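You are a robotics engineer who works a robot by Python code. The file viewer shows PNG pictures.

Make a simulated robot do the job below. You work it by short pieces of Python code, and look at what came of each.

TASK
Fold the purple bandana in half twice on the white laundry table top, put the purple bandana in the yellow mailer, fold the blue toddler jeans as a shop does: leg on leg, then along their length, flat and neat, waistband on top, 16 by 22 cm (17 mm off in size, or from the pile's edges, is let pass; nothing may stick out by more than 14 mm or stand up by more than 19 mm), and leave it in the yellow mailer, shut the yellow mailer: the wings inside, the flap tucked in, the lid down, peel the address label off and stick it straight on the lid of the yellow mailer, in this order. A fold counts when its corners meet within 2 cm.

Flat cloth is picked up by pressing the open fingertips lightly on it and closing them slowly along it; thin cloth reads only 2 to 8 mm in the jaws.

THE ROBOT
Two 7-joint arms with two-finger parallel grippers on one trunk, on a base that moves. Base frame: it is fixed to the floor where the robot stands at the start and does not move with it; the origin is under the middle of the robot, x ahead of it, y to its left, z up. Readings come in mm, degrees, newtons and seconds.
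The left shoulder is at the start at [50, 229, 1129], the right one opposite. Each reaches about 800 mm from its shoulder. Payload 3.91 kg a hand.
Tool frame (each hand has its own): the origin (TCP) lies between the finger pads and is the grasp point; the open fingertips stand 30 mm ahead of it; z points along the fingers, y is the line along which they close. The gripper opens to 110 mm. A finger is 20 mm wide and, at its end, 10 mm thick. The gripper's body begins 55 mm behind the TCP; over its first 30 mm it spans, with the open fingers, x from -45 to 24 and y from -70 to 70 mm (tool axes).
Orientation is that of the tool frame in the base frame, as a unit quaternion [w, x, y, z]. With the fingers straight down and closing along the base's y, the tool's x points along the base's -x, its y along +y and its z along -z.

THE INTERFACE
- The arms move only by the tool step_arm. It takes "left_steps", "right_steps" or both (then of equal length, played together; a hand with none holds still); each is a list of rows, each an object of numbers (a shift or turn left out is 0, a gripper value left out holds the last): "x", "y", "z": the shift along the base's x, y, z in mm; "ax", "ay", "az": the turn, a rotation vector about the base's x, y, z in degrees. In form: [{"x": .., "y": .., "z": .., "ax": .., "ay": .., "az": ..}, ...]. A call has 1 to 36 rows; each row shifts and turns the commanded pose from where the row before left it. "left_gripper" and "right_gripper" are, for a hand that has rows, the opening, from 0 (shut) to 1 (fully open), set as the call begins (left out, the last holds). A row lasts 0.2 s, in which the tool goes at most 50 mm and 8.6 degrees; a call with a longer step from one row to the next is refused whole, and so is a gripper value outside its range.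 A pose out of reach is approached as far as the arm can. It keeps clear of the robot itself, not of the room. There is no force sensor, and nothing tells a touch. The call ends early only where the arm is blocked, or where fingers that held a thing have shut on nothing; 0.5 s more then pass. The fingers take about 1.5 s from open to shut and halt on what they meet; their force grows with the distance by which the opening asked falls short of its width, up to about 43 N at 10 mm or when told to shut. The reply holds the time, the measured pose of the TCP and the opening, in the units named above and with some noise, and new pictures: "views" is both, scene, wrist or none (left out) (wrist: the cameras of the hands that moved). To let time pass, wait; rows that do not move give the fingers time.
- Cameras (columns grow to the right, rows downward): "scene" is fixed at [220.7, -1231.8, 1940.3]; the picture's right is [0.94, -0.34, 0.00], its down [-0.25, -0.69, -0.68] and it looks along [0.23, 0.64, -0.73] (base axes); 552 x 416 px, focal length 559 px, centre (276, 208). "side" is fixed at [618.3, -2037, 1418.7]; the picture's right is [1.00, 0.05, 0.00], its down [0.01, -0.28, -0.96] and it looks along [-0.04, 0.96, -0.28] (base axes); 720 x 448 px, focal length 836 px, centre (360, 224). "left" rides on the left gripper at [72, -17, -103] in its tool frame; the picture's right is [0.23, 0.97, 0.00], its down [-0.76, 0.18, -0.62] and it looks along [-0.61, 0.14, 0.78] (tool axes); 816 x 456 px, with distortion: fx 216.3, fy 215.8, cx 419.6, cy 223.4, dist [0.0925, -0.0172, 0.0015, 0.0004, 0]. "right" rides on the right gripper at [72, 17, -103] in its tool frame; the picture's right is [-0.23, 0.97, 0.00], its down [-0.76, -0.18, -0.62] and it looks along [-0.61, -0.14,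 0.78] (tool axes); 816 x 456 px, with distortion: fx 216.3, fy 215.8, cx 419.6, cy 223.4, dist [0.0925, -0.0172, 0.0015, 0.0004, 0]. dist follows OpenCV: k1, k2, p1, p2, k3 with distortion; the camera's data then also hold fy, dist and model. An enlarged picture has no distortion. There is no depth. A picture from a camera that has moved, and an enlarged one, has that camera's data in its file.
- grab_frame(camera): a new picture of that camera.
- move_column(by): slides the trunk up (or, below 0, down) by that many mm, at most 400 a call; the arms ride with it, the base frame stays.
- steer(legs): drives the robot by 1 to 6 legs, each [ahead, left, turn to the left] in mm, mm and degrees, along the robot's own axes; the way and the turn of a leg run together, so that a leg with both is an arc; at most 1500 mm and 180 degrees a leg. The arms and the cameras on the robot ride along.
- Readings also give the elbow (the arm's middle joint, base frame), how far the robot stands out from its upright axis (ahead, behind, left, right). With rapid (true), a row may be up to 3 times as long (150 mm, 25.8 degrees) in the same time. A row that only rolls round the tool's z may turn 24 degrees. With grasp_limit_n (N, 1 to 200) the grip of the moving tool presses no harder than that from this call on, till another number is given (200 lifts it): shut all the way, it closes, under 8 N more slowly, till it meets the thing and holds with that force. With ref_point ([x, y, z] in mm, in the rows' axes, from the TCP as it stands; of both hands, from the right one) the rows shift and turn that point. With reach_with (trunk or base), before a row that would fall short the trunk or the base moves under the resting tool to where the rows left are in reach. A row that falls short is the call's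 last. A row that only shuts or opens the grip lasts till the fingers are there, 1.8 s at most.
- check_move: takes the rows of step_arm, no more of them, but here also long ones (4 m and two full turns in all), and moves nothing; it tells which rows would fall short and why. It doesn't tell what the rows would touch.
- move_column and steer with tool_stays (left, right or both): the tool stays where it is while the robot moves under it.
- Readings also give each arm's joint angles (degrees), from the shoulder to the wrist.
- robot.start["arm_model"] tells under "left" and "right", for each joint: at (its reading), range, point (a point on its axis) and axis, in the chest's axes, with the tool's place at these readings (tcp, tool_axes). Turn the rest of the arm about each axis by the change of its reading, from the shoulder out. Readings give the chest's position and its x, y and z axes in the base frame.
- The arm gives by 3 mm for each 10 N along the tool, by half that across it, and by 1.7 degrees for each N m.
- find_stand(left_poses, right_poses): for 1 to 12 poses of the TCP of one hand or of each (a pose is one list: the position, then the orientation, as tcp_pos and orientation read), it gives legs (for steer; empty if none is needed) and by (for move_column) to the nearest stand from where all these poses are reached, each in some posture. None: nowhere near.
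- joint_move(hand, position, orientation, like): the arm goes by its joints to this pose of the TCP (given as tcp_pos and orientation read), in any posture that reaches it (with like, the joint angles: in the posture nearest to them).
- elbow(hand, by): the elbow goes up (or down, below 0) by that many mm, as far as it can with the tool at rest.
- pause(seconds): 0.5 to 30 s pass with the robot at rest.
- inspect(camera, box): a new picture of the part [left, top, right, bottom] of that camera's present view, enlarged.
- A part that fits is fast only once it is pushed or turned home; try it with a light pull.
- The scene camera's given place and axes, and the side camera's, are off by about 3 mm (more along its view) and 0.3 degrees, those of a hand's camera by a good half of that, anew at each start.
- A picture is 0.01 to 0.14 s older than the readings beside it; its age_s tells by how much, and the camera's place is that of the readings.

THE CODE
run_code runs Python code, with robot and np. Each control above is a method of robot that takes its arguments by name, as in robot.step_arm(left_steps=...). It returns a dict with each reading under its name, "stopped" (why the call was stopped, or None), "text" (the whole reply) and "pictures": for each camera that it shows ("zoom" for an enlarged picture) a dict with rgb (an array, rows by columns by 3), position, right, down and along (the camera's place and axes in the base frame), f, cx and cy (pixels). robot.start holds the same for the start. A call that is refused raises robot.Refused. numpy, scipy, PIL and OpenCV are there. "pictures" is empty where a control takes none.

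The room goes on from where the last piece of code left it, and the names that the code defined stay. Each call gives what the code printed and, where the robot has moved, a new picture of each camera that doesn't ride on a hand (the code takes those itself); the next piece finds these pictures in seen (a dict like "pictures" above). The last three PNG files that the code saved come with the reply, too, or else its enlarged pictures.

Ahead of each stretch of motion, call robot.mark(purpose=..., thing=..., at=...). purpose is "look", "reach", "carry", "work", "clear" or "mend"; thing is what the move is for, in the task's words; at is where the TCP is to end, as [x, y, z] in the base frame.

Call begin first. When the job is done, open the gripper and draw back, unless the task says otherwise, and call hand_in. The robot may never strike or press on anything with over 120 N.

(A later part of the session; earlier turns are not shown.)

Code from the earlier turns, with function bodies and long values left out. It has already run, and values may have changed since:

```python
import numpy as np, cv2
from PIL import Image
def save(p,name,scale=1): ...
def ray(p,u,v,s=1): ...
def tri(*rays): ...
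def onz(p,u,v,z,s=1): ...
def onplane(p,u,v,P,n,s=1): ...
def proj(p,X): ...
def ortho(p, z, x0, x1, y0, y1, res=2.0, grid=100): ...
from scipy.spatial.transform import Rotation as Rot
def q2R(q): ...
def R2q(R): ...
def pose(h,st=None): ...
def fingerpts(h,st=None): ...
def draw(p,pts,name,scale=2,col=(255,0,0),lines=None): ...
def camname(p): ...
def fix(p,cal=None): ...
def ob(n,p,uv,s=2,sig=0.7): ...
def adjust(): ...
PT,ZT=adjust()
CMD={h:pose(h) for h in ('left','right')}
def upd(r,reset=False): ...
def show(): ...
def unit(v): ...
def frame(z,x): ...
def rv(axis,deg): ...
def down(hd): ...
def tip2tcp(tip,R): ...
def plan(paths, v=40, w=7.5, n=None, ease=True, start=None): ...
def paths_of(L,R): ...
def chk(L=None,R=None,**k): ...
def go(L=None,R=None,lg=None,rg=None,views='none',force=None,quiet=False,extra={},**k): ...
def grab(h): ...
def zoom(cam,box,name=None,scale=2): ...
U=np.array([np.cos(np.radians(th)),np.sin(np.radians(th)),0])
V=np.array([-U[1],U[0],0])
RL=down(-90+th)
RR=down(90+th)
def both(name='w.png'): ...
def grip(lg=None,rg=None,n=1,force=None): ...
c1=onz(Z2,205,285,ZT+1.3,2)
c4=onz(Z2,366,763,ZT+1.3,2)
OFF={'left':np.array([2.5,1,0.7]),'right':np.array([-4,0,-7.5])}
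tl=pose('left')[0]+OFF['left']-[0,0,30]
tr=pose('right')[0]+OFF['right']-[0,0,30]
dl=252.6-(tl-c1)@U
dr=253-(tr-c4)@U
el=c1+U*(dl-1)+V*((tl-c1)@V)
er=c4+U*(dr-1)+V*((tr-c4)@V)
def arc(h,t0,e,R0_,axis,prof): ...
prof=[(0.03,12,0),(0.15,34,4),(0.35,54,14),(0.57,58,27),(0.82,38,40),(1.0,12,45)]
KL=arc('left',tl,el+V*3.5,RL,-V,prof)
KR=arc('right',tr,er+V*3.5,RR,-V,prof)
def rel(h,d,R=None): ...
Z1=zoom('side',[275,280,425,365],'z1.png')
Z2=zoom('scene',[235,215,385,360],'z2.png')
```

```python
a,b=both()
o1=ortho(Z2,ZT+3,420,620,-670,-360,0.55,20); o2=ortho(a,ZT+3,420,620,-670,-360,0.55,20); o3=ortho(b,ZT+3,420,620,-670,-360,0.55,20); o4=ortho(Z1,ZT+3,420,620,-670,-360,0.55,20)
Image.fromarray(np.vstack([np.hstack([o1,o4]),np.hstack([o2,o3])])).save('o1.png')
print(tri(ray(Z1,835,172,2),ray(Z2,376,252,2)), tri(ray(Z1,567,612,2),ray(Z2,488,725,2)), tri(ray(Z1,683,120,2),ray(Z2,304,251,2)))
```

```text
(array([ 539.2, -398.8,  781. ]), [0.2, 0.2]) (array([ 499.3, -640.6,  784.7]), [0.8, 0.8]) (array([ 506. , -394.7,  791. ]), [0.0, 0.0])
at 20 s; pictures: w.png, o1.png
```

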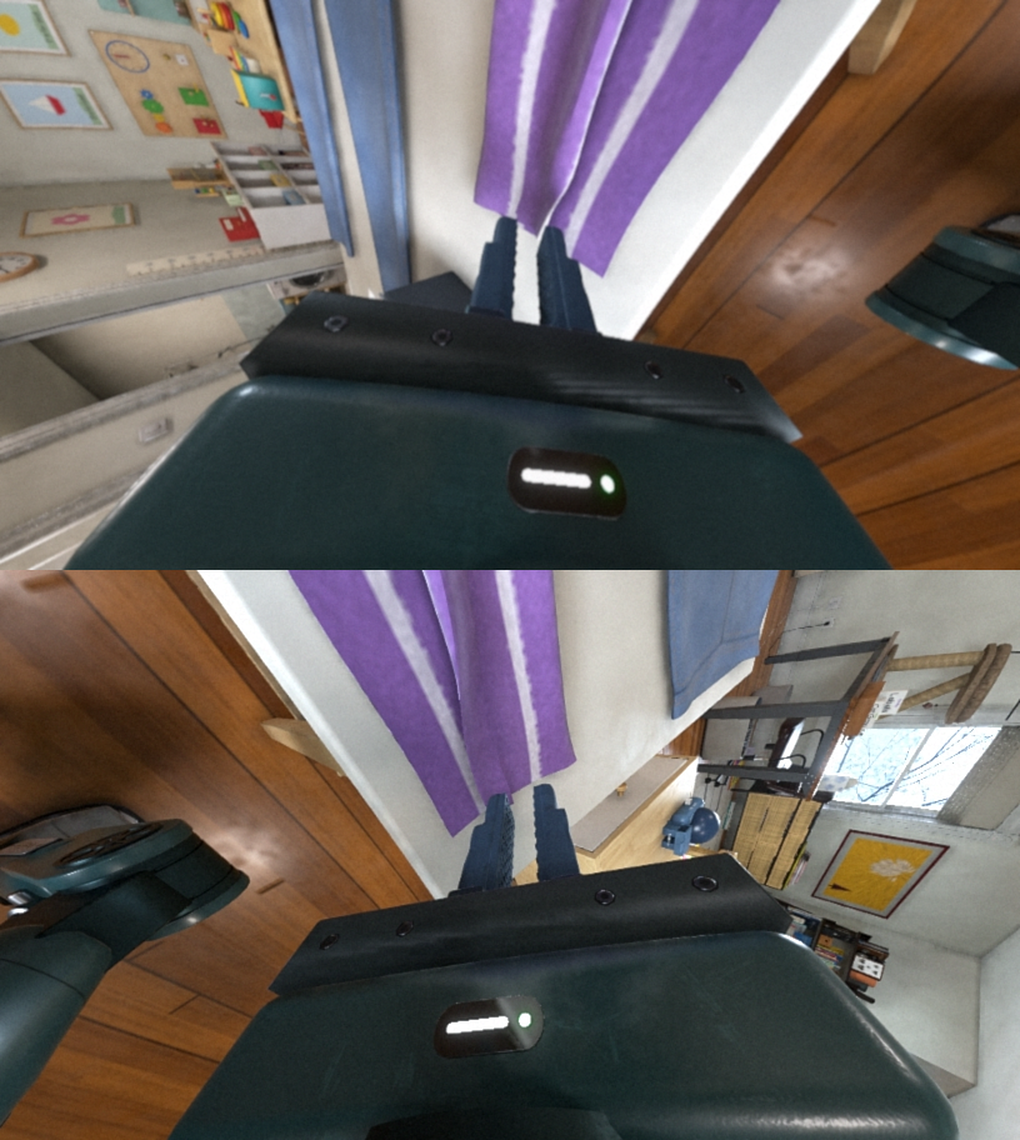

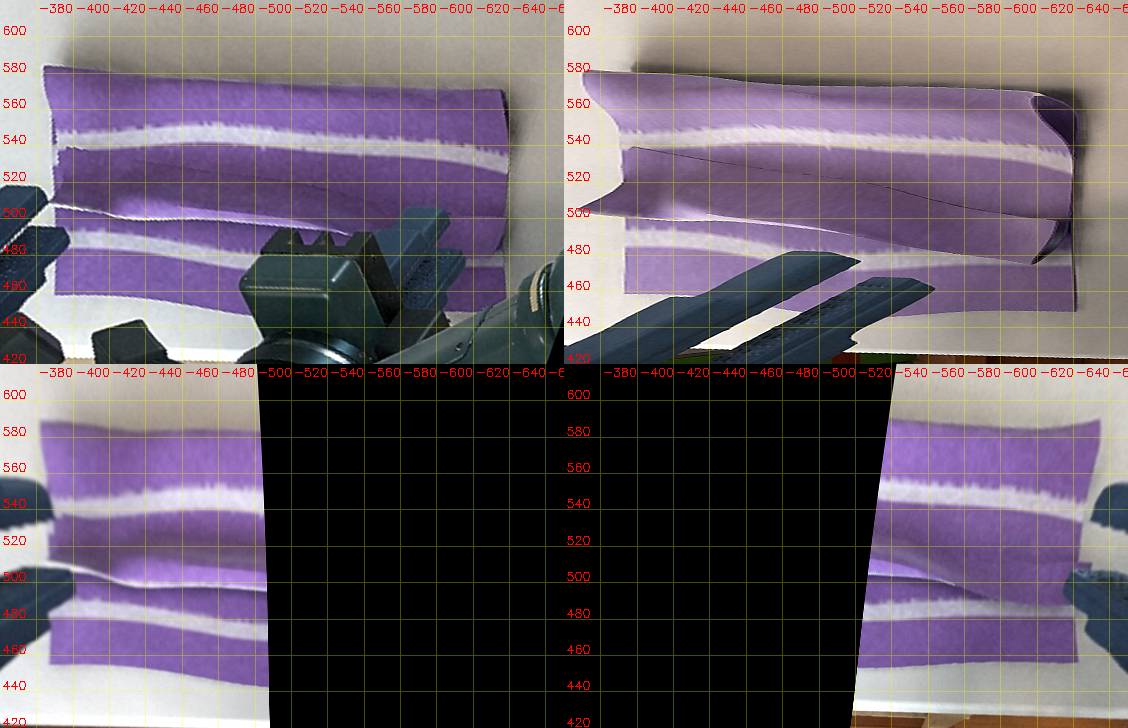

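```python
RL1=rv(V,2.7)@RL; RR1=rv(V,2.7)@RR
tL=np.array([540,-409,ZT+3.0]); tR=np.array([505,-623,ZT+3.0])
qL=tip2tcp(tL,RL1)-OFF['left']; qR=tip2tcp(tR,RR1)-OFF['right']
robot.mark(purpose='mend',thing='purple bandana',at=qL.tolist())
r=go(L=[(qL+[-4,0,22],rv(-V,4)@RL),(qL+[0,0,8],RL1),(qL,RL1)],R=[(qR+[-4,0,22],rv(-V,4)@RR),(qR+[0,0,8],RR1),(qR,RR1)],v=20)
Z1=zoom('side',[275,280,425,365],'z1.png')
Z2=zoom('scene',[235,215,385,360],'z2.png')
a,b=both()
```

```text
left [ 539.  -410.4  809.6] err [ 0.1 -0.3 -0.3] [-0.2 -0.2 -0.1] gap 13.9 elb [430.2, -175.0, 1146.1] q [95.5, 26.1, -121.5, 95.8, -84.9, 61.7, -26.2]
right [ 510.3 -622.9  818.1] err [-0.1  0.2  0. ] [ 0.2 -0.  -0.1] gap 13.9 elb [413.9, -896.0, 1078.9] q [80.3, 30.8, -100.1, 101.7, -98.7, 77.8, -15.0]
t 22.0 base [91.3, -521.4, -0.1] chest [93.7, -524.5, 1128.4] out [510.0, 300.0, 420.0, 430.0] stopped None
at 22 s; pictures: scene, side, z1.png, z2.png, w.png
```

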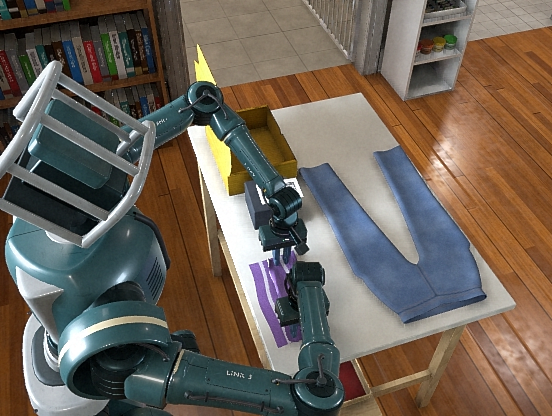

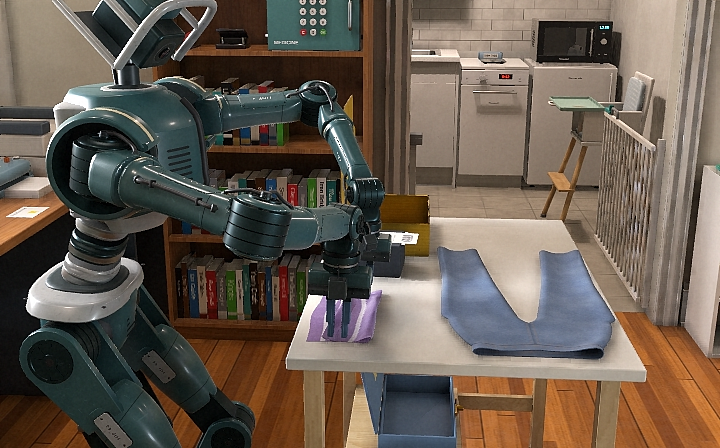

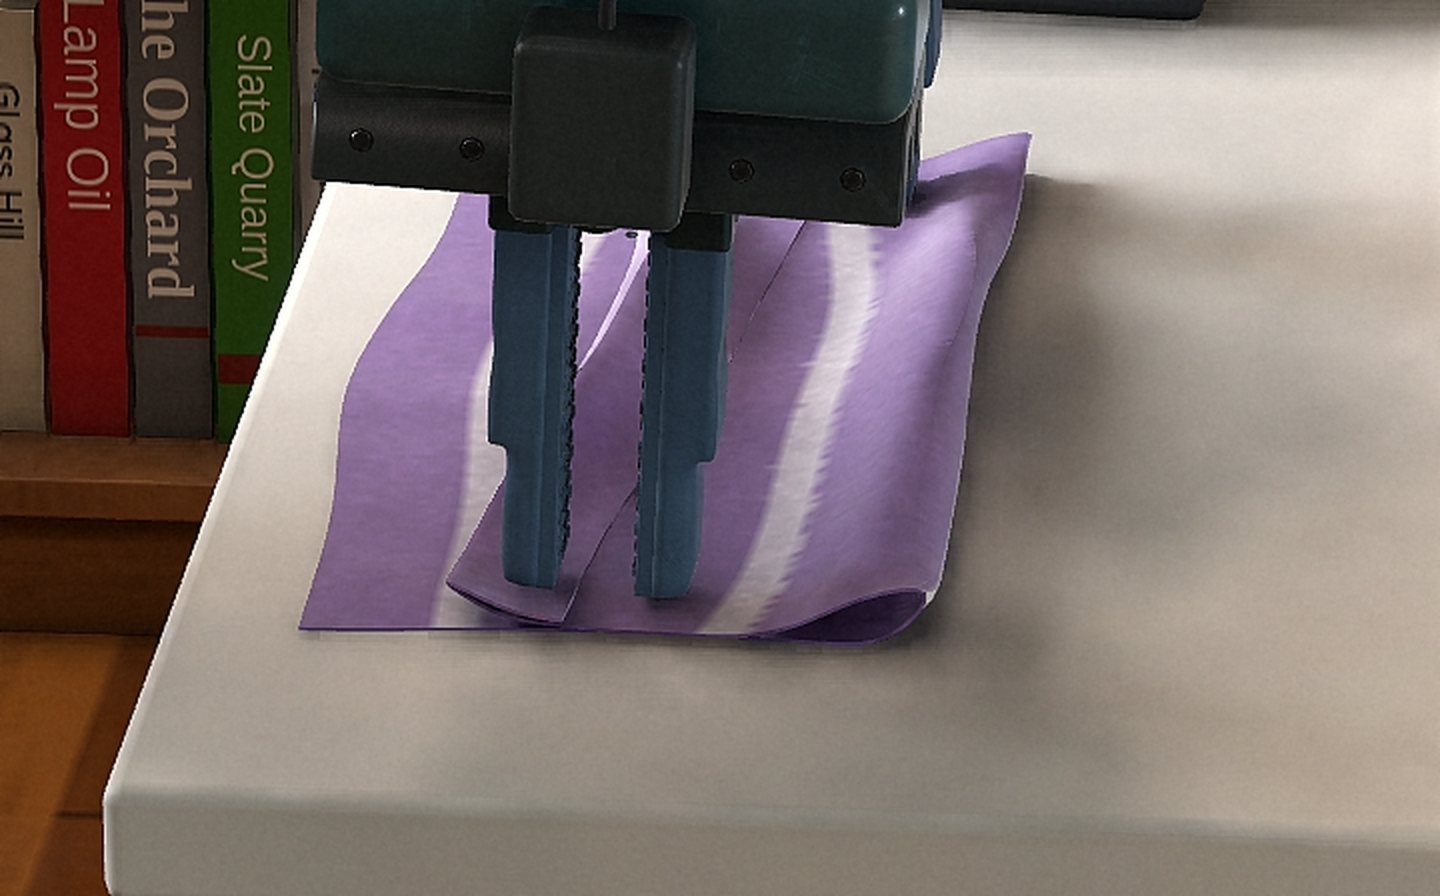

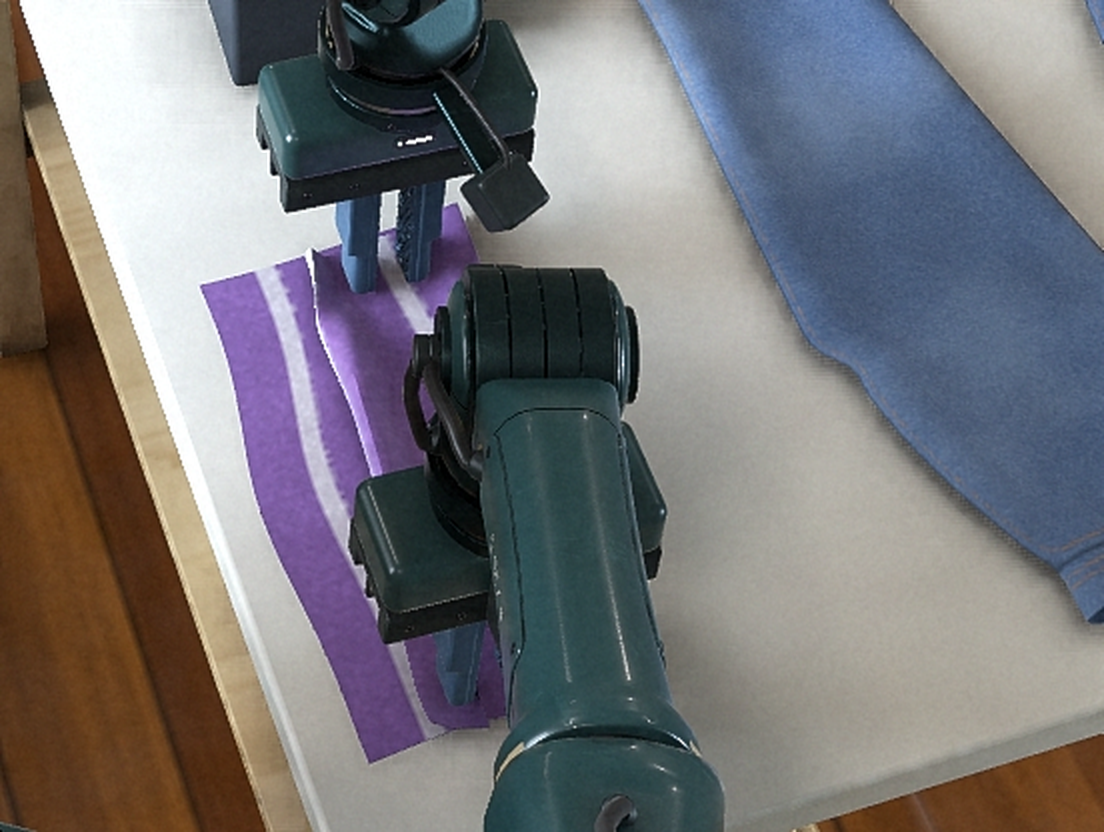

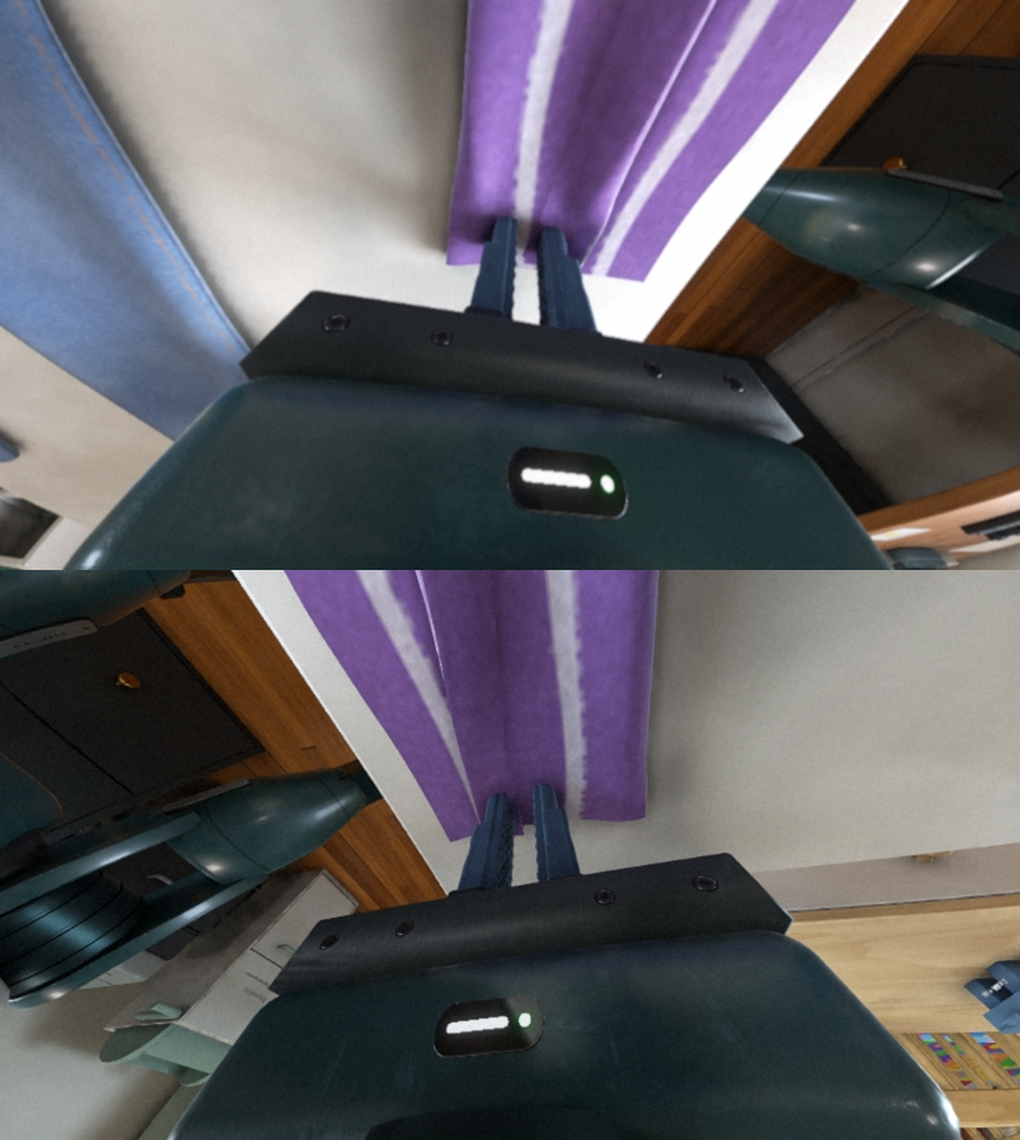

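```python
r=go(L=[rel('left',[0,0,-4.5])],R=[rel('right',[0,0,-4.5])],n=2)
Z1=zoom('side',[295,300,395,355],'z1.png')
```

```text
left [ 539.  -410.3  809.3] err [ 0.1 -0.2  3.9] [-0.2 -0.5 -0.1] gap 13.6 elb [430.2, -175.0, 1145.0] q [95.4, 26.1, -121.5, 95.8, -85.2, 61.5, -26.0]
right [ 510.  -622.8  815.6] err [-0.4  0.3  2. ] [ 0.1 -0.1 -0.2] gap 13.9 elb [414.0, -896.0, 1077.1] q [80.0, 30.7, -100.2, 101.5, -99.2, 77.5, -15.0]
t 22.6 base [91.3, -521.4, -0.1] chest [92.8, -524.5, 1128.4] out [510.0, 300.0, 420.0, 430.0] stopped None
at 23 s; pictures: scene, side, z1.png
```

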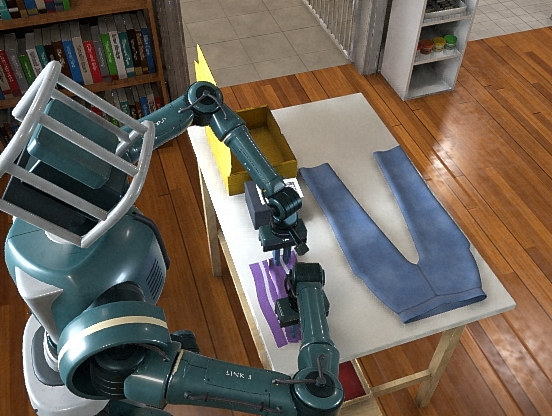

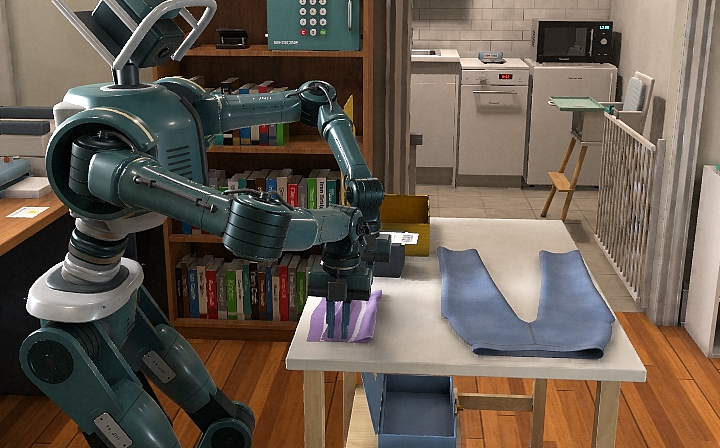

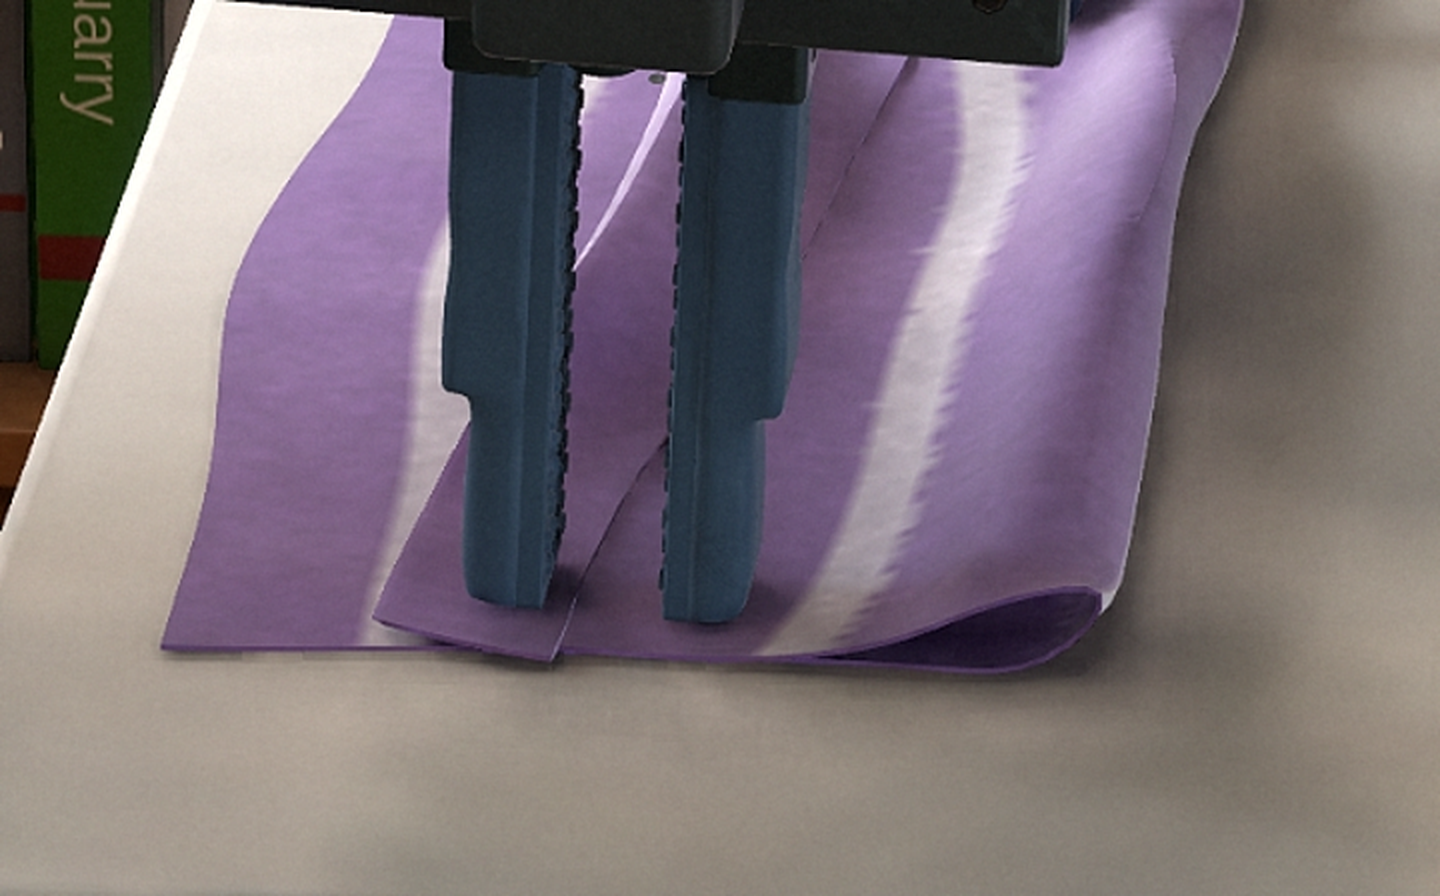

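```python
def fartip(h,p,R,g):
    s=np.sign(R[:,1]@U); return p+R@np.array([0,s*(g/2+5),30])
def pose_far(h,F,R,g):
    s=np.sign(R[:,1]@U); return (F-R@np.array([0,s*(g/2+5),30]),R)
FL=fartip('left',*CMD['left'],14)+[0,0,1.5]; FR=fartip('right',*CMD['right'],14)
def raw(L=None,R=None,lg=None,rg=None,**extra):
    a={}
    for h,ks in paths_of(L,R).items():
        rows=[]; p0,R0_=CMD[h]
        for p,Rm in ks:
            rows.append(dict(zip(('x','y','z','ax','ay','az'),map(float,np.r_[p-p0,Rot.from_matrix(Rm@R0_.T).as_rotvec(degrees=True)])))); p0,R0_=p,Rm
        a[h+'_steps']=rows
    if lg is not None: a['left_gripper']=lg/110
    if rg is not None: a['right_gripper']=rg/110
    r=robot.step_arm(**a,**extra)
    for h,ks in paths_of(L,R).items(): CMD[h]=ks[-1]
    upd(r); show()
    if r['stopped']: print(r['text'][:700])
    return r
gs=[(40,1.1),(56,0.8)]
r=raw(L=[pose_far('left',FL,rv(V,t)@RL,g) for g,t in gs],R=[pose_far('right',FR,rv(V,t)@RR,g) for g,t in gs],lg=56,rg=56)
Z1=zoom('side',[275,280,425,365],'z1.png')
Z2=zoom('scene',[235,215,385,360],'z2.png')
a,b=both()
```

```text
left [ 517.7 -409.5  809.4] err [ 0.8 -0.5  2.6] [-0.1 -0.2 -0.1] gap 55.8 elb [427.0, -169.0, 1154.0] q [97.0, 27.4, -123.7, 102.3, -89.4, 59.0, -19.9]
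right [ 487.4 -620.8  815. ] err [-1.   1.2  1.5] [ 0.1 -0.2  0.1] gap 55.8 elb [411.1, -901.9, 1078.0] q [79.7, 32.0, -101.4, 107.7, -103.1, 76.8, -9.5]
t 23.6 base [91.3, -521.4, -0.1] chest [93.1, -524.3, 1130.6] out [480.0, 300.0, 430.0, 440.0] stopped None
at 24 s; pictures: scene, side, z1.png, z2.png, w.png
```

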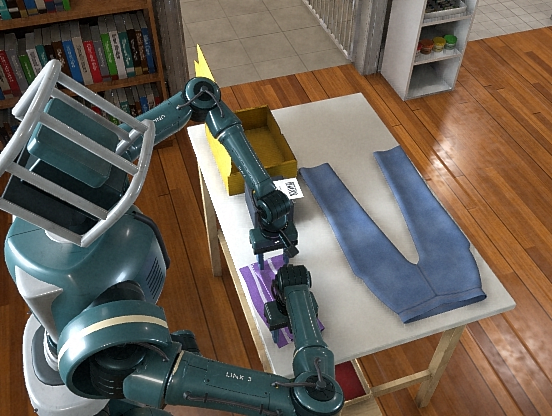

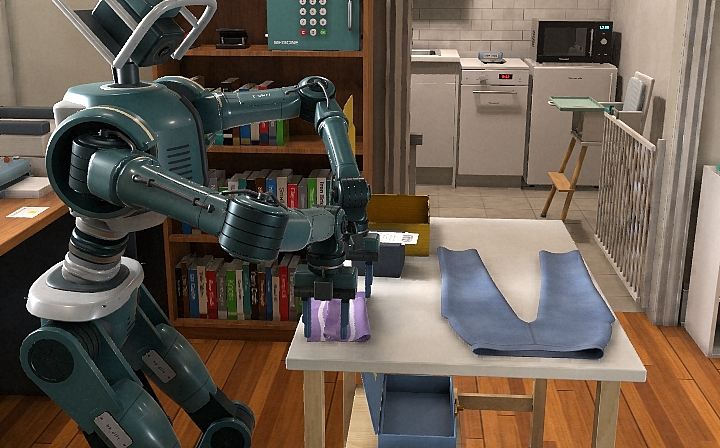

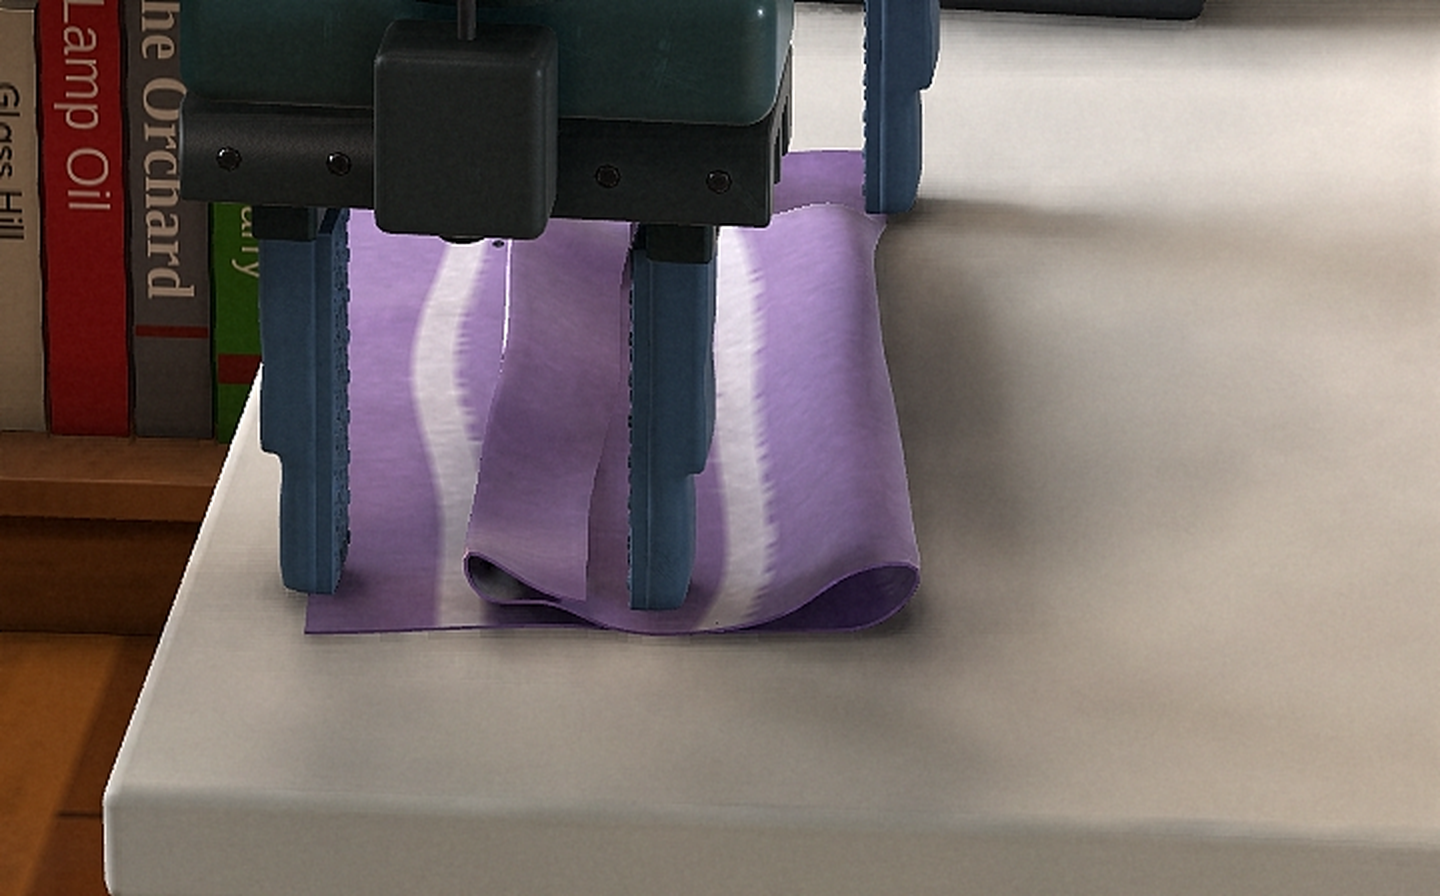

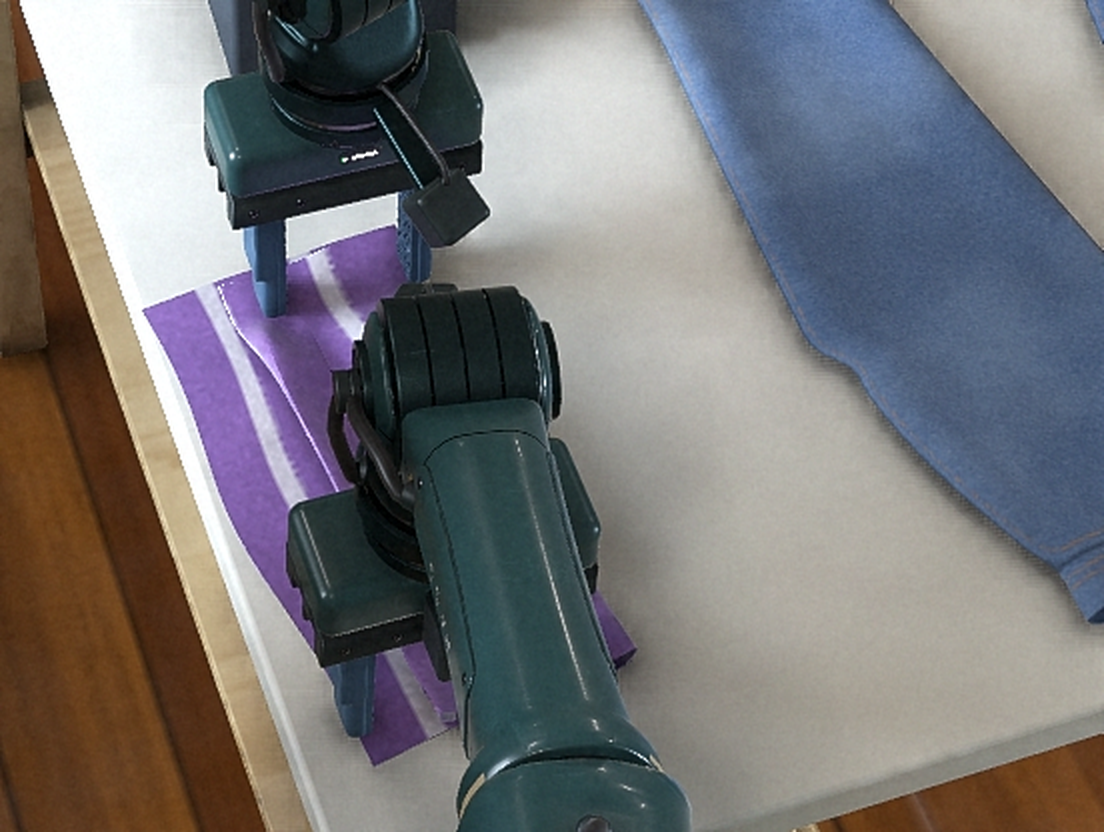

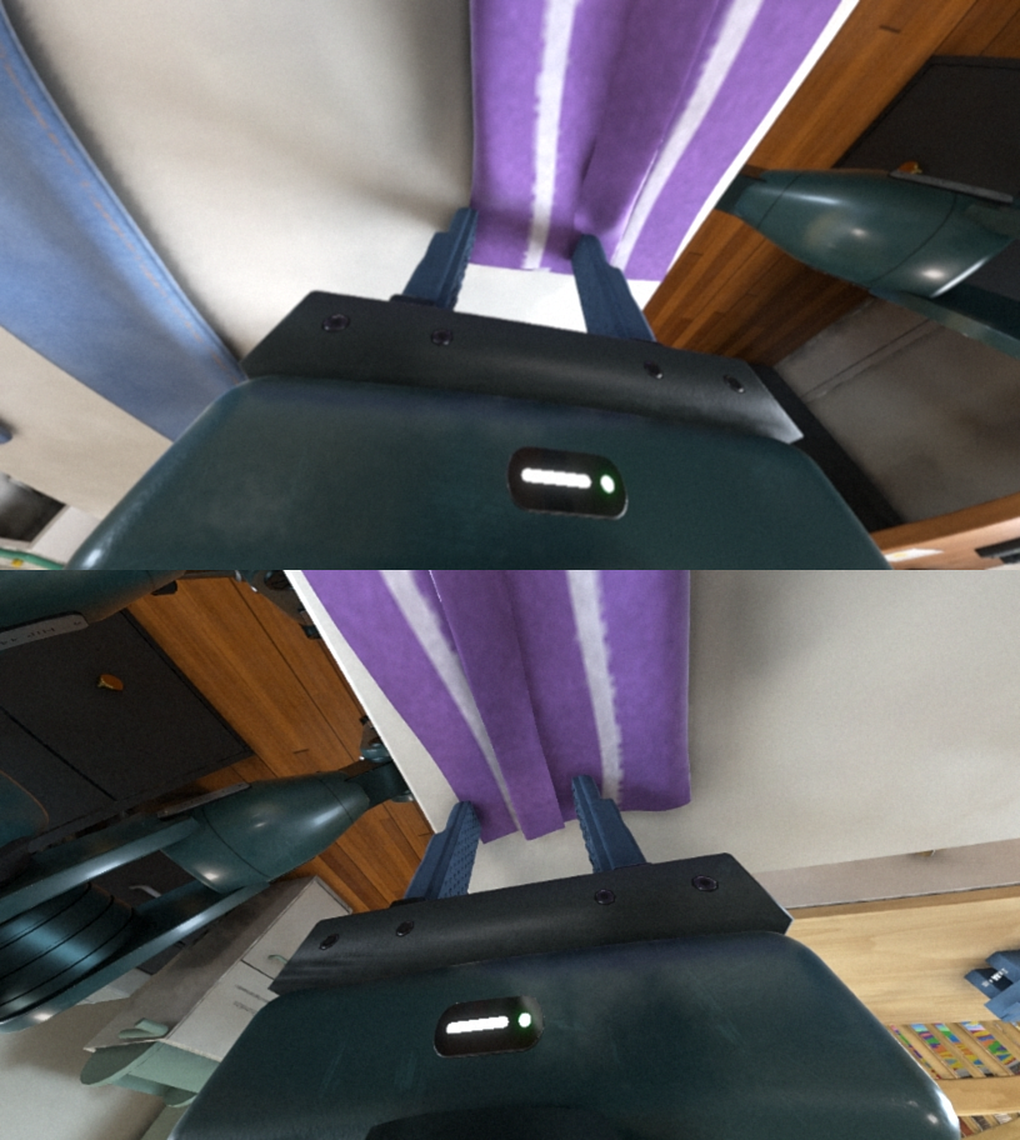

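```python
tL=np.array([540,-408,ZT+18.0]); tR=np.array([558,-622,ZT+18.0])
RL2=down(-90+3); RR2=down(90+3)
qL=tip2tcp(tL,RL2)-OFF['left']; qR=tip2tcp(tR,RR2)-OFF['right']
robot.mark(purpose='mend',thing='purple bandana',at=qL.tolist())
r=go(L=[rel('left',[0,0,18]),(qL,RL2)],R=[rel('right',[0,0,20]),(qR,RR2)],v=25)
r=grip(32,32)
Z1=zoom('side',[275,280,425,365],'z1.png')
a,b=both()
o2=ortho(a,ZT+3,400,620,-670,-360,0.55,20); o3=ortho(b,ZT+3,400,620,-670,-360,0.55,20); o4=ortho(Z1,ZT+3,400,620,-670,-360,0.55,20)
Image.fromarray(np.vstack([np.hstack([o4,o4*0]),np.hstack([o2,o3])])).save('o1.png')
```

```text
left [ 537.6 -408.4  824.6] err [ 0.1  0.6 -0.3] [ 0.  -0.3 -0. ] gap 56.1 elb [427.0, -169.0, 1160.1] q [98.0, 27.3, -122.1, 99.5, -87.4, 60.8, -17.2]
right [ 561.8 -621.9  833.9] err [-0.2  0.1  0.8] [ 0.2  0.  -0.1] gap 55.8 elb [423.1, -880.9, 1088.0] q [81.9, 27.8, -98.3, 92.2, -97.8, 78.1, -27.2]
t 25.4 base [91.3, -521.4, -0.1] chest [93.6, -524.3, 1130.6] out [520.0, 300.0, 430.0, 420.0] stopped None
left [ 537.6 -408.4  824.6] err [ 0.1  0.6 -0.3] [ 0.  -0.3 -0. ] gap 32.0 elb [427.0, -169.0, 1160.1] q [98.0, 27.3, -122.1, 99.5, -87.4, 60.8, -17.2]
right [ 561.8 -621.8  834. ] err [-0.2  0.2  0.9] [ 0.2 -0.1 -0.1] gap 31.6 elb [423.1, -880.9, 1088.0] q [81.9, 27.7, -98.3, 92.3, -97.8, 78.1, -27.2]
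t 26.4 base [91.3, -521.4, -0.1] chest [93.6, -524.3, 1130.6] out [520.0, 300.0, 430.0, 420.0] stopped None
at 26 s; pictures: scene, side, z1.png, w.png, o1.png
```

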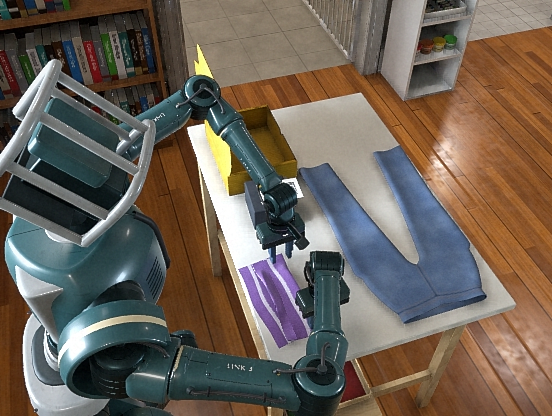

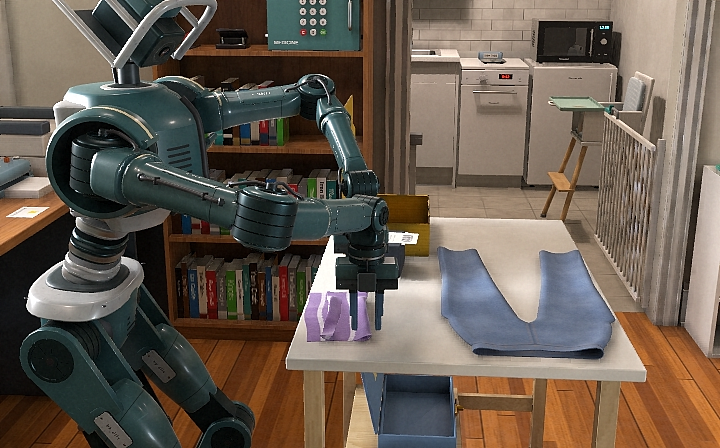

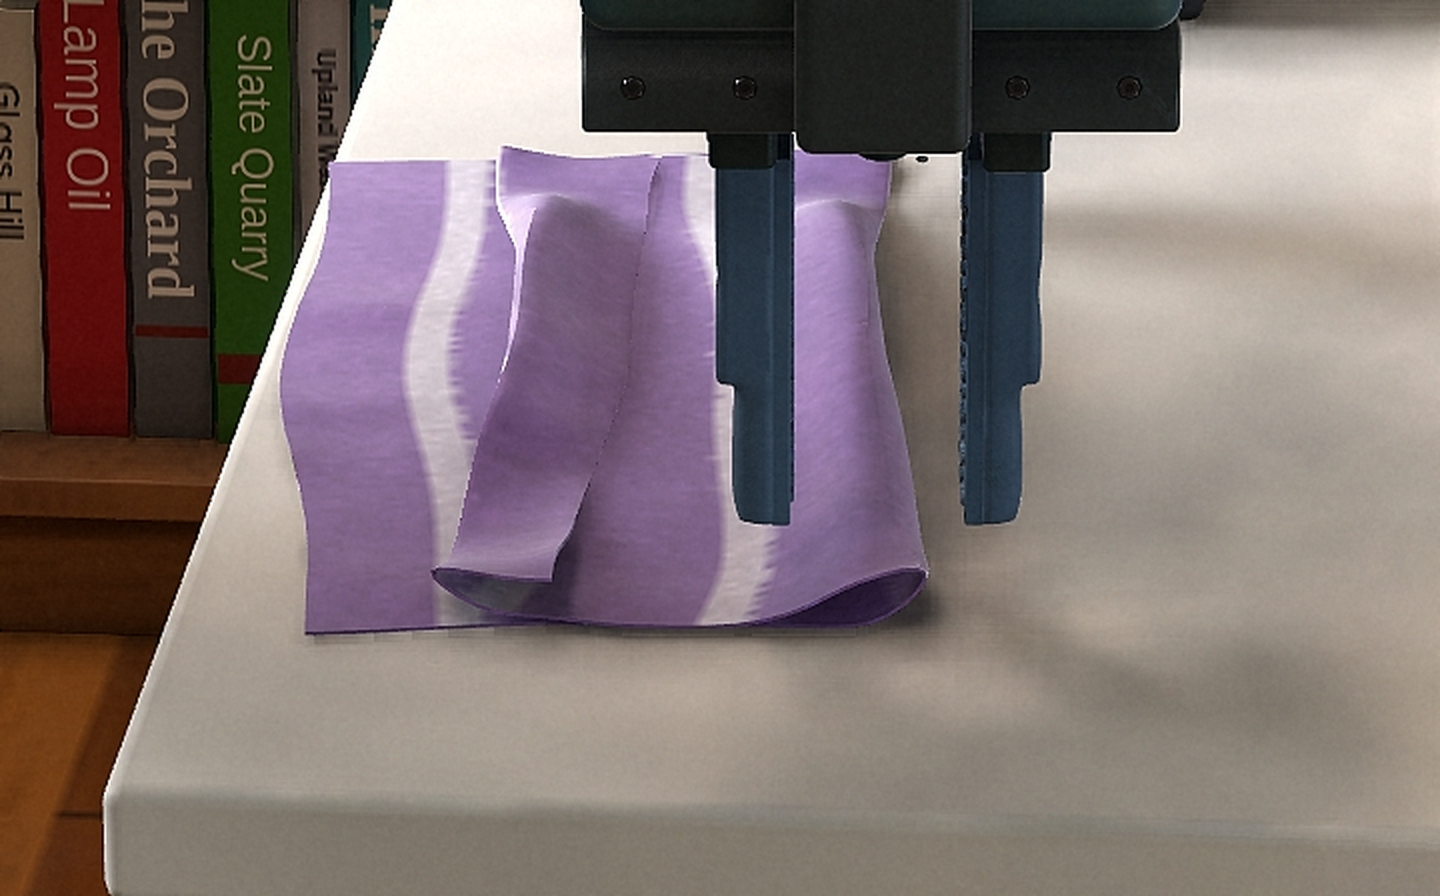

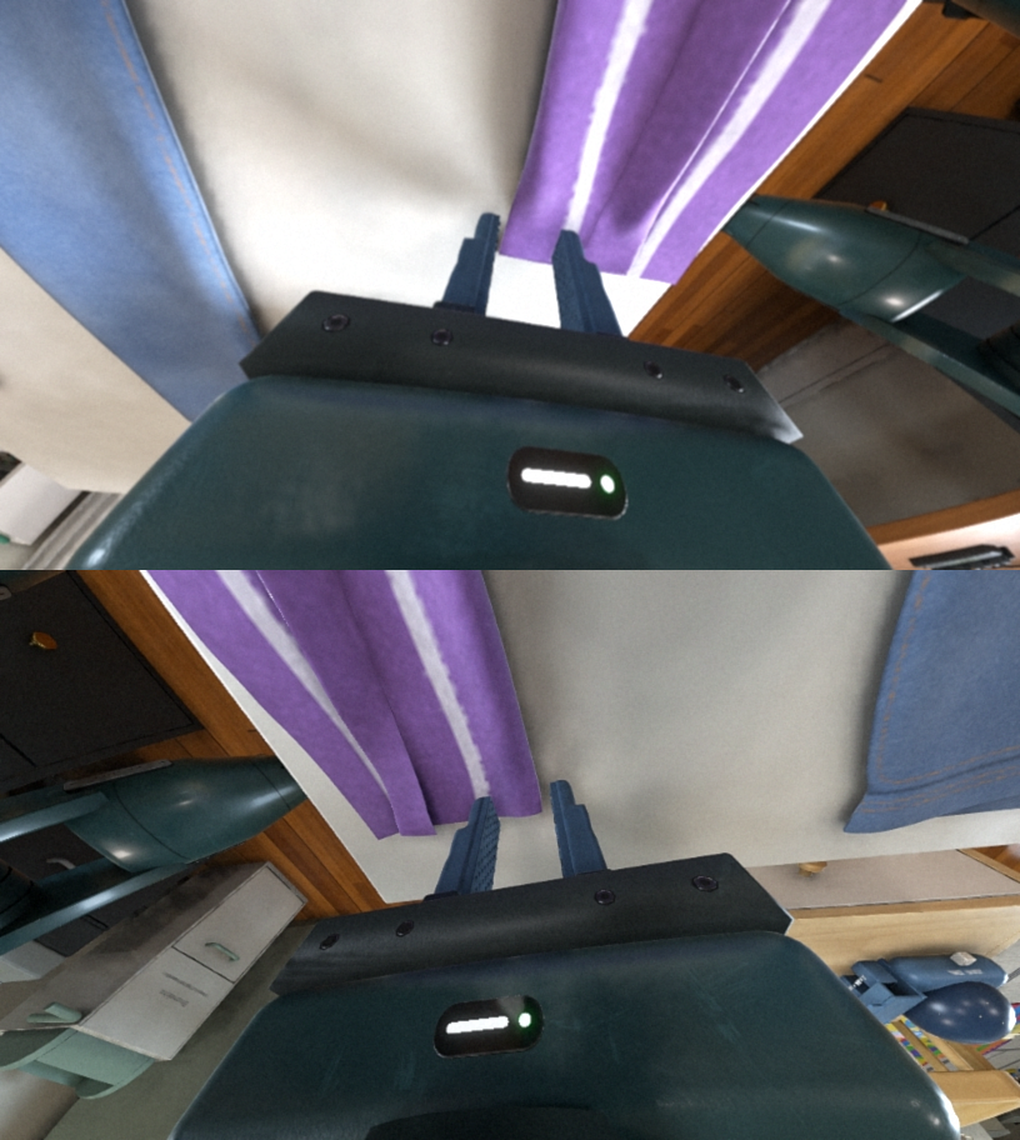

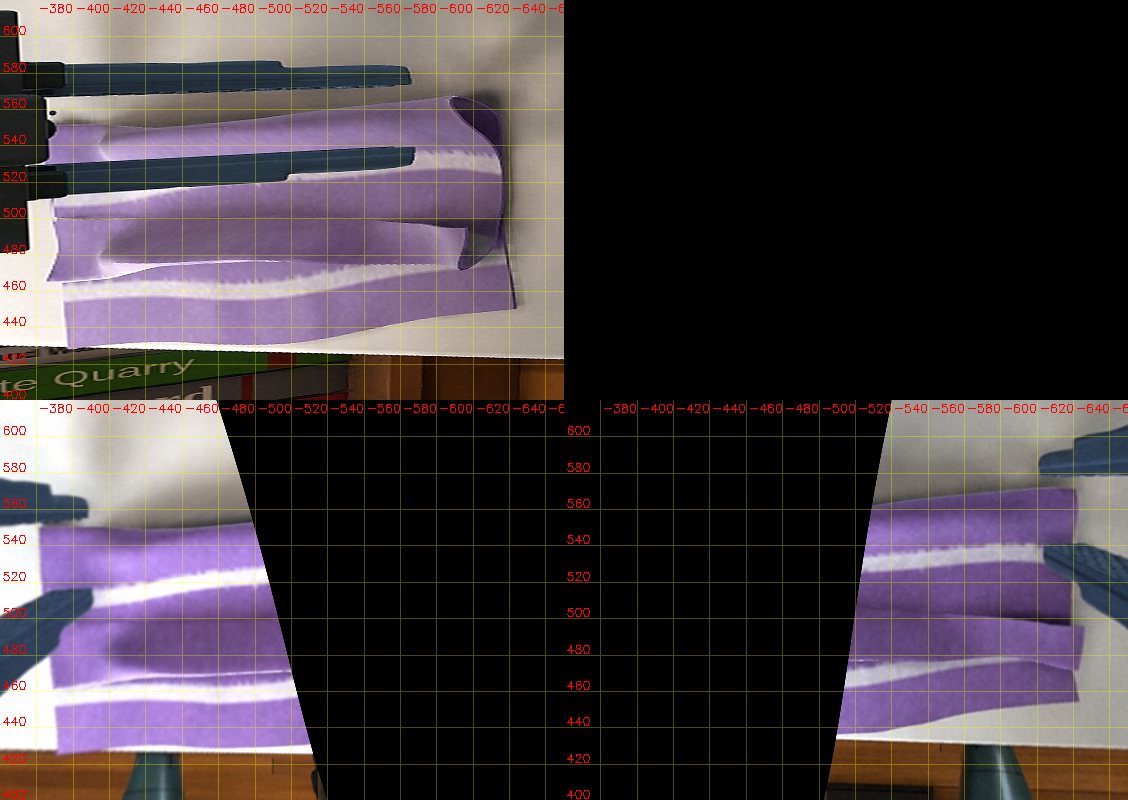

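```python
qL=CMD['left'][0].copy(); qL[2]=806.2; qR=CMD['right'][0].copy(); qR[2]=812.3
r=go(L=[(qL,RL2)],R=[(qR,RR2)],n=3)
r=grip(0,0)
Z1=zoom('side',[275,280,425,365],'z1.png')
a,b=both()
```

```text
left [ 537.6 -408.5  808.9] err [0.1 0.5 2.7] [ 0.  -0.2 -0. ] gap 32.0 elb [429.1, -172.1, 1149.0] q [96.3, 26.7, -122.7, 98.2, -88.5, 59.7, -17.2]
right [ 562.  -621.7  815.3] err [0.  0.3 3. ] [ 0.1  0.1 -0.1] gap 31.6 elb [423.9, -877.2, 1083.0] q [81.4, 26.9, -100.9, 90.8, -98.0, 75.4, -27.5]
t 27.5 base [91.3, -521.4, -0.1] chest [92.8, -524.7, 1128.9] out [520.0, 300.0, 420.0, 420.0] stopped None
left [ 537.2 -409.5  808.8] err [-0.3 -0.5  2.6] [ 0.  -0.2 -0. ] gap 2.7 elb [428.9, -173.0, 1149.0] q [96.3, 26.6, -122.6, 98.3, -88.5, 59.7, -17.2]
right [ 561.6 -621.   815.3] err [-0.4  1.   3. ] [ 0.2  0.  -0.1] gap 2.0 elb [423.9, -877.2, 1083.0] q [81.5, 26.9, -100.9, 90.8, -98.0, 75.3, -27.4]
t 28.4 base [91.3, -521.4, -0.1] chest [92.7, -524.6, 1128.6] out [520.0, 300.0, 420.0, 420.0] stopped None
at 28 s; pictures: scene, side, z1.png, w.png
```

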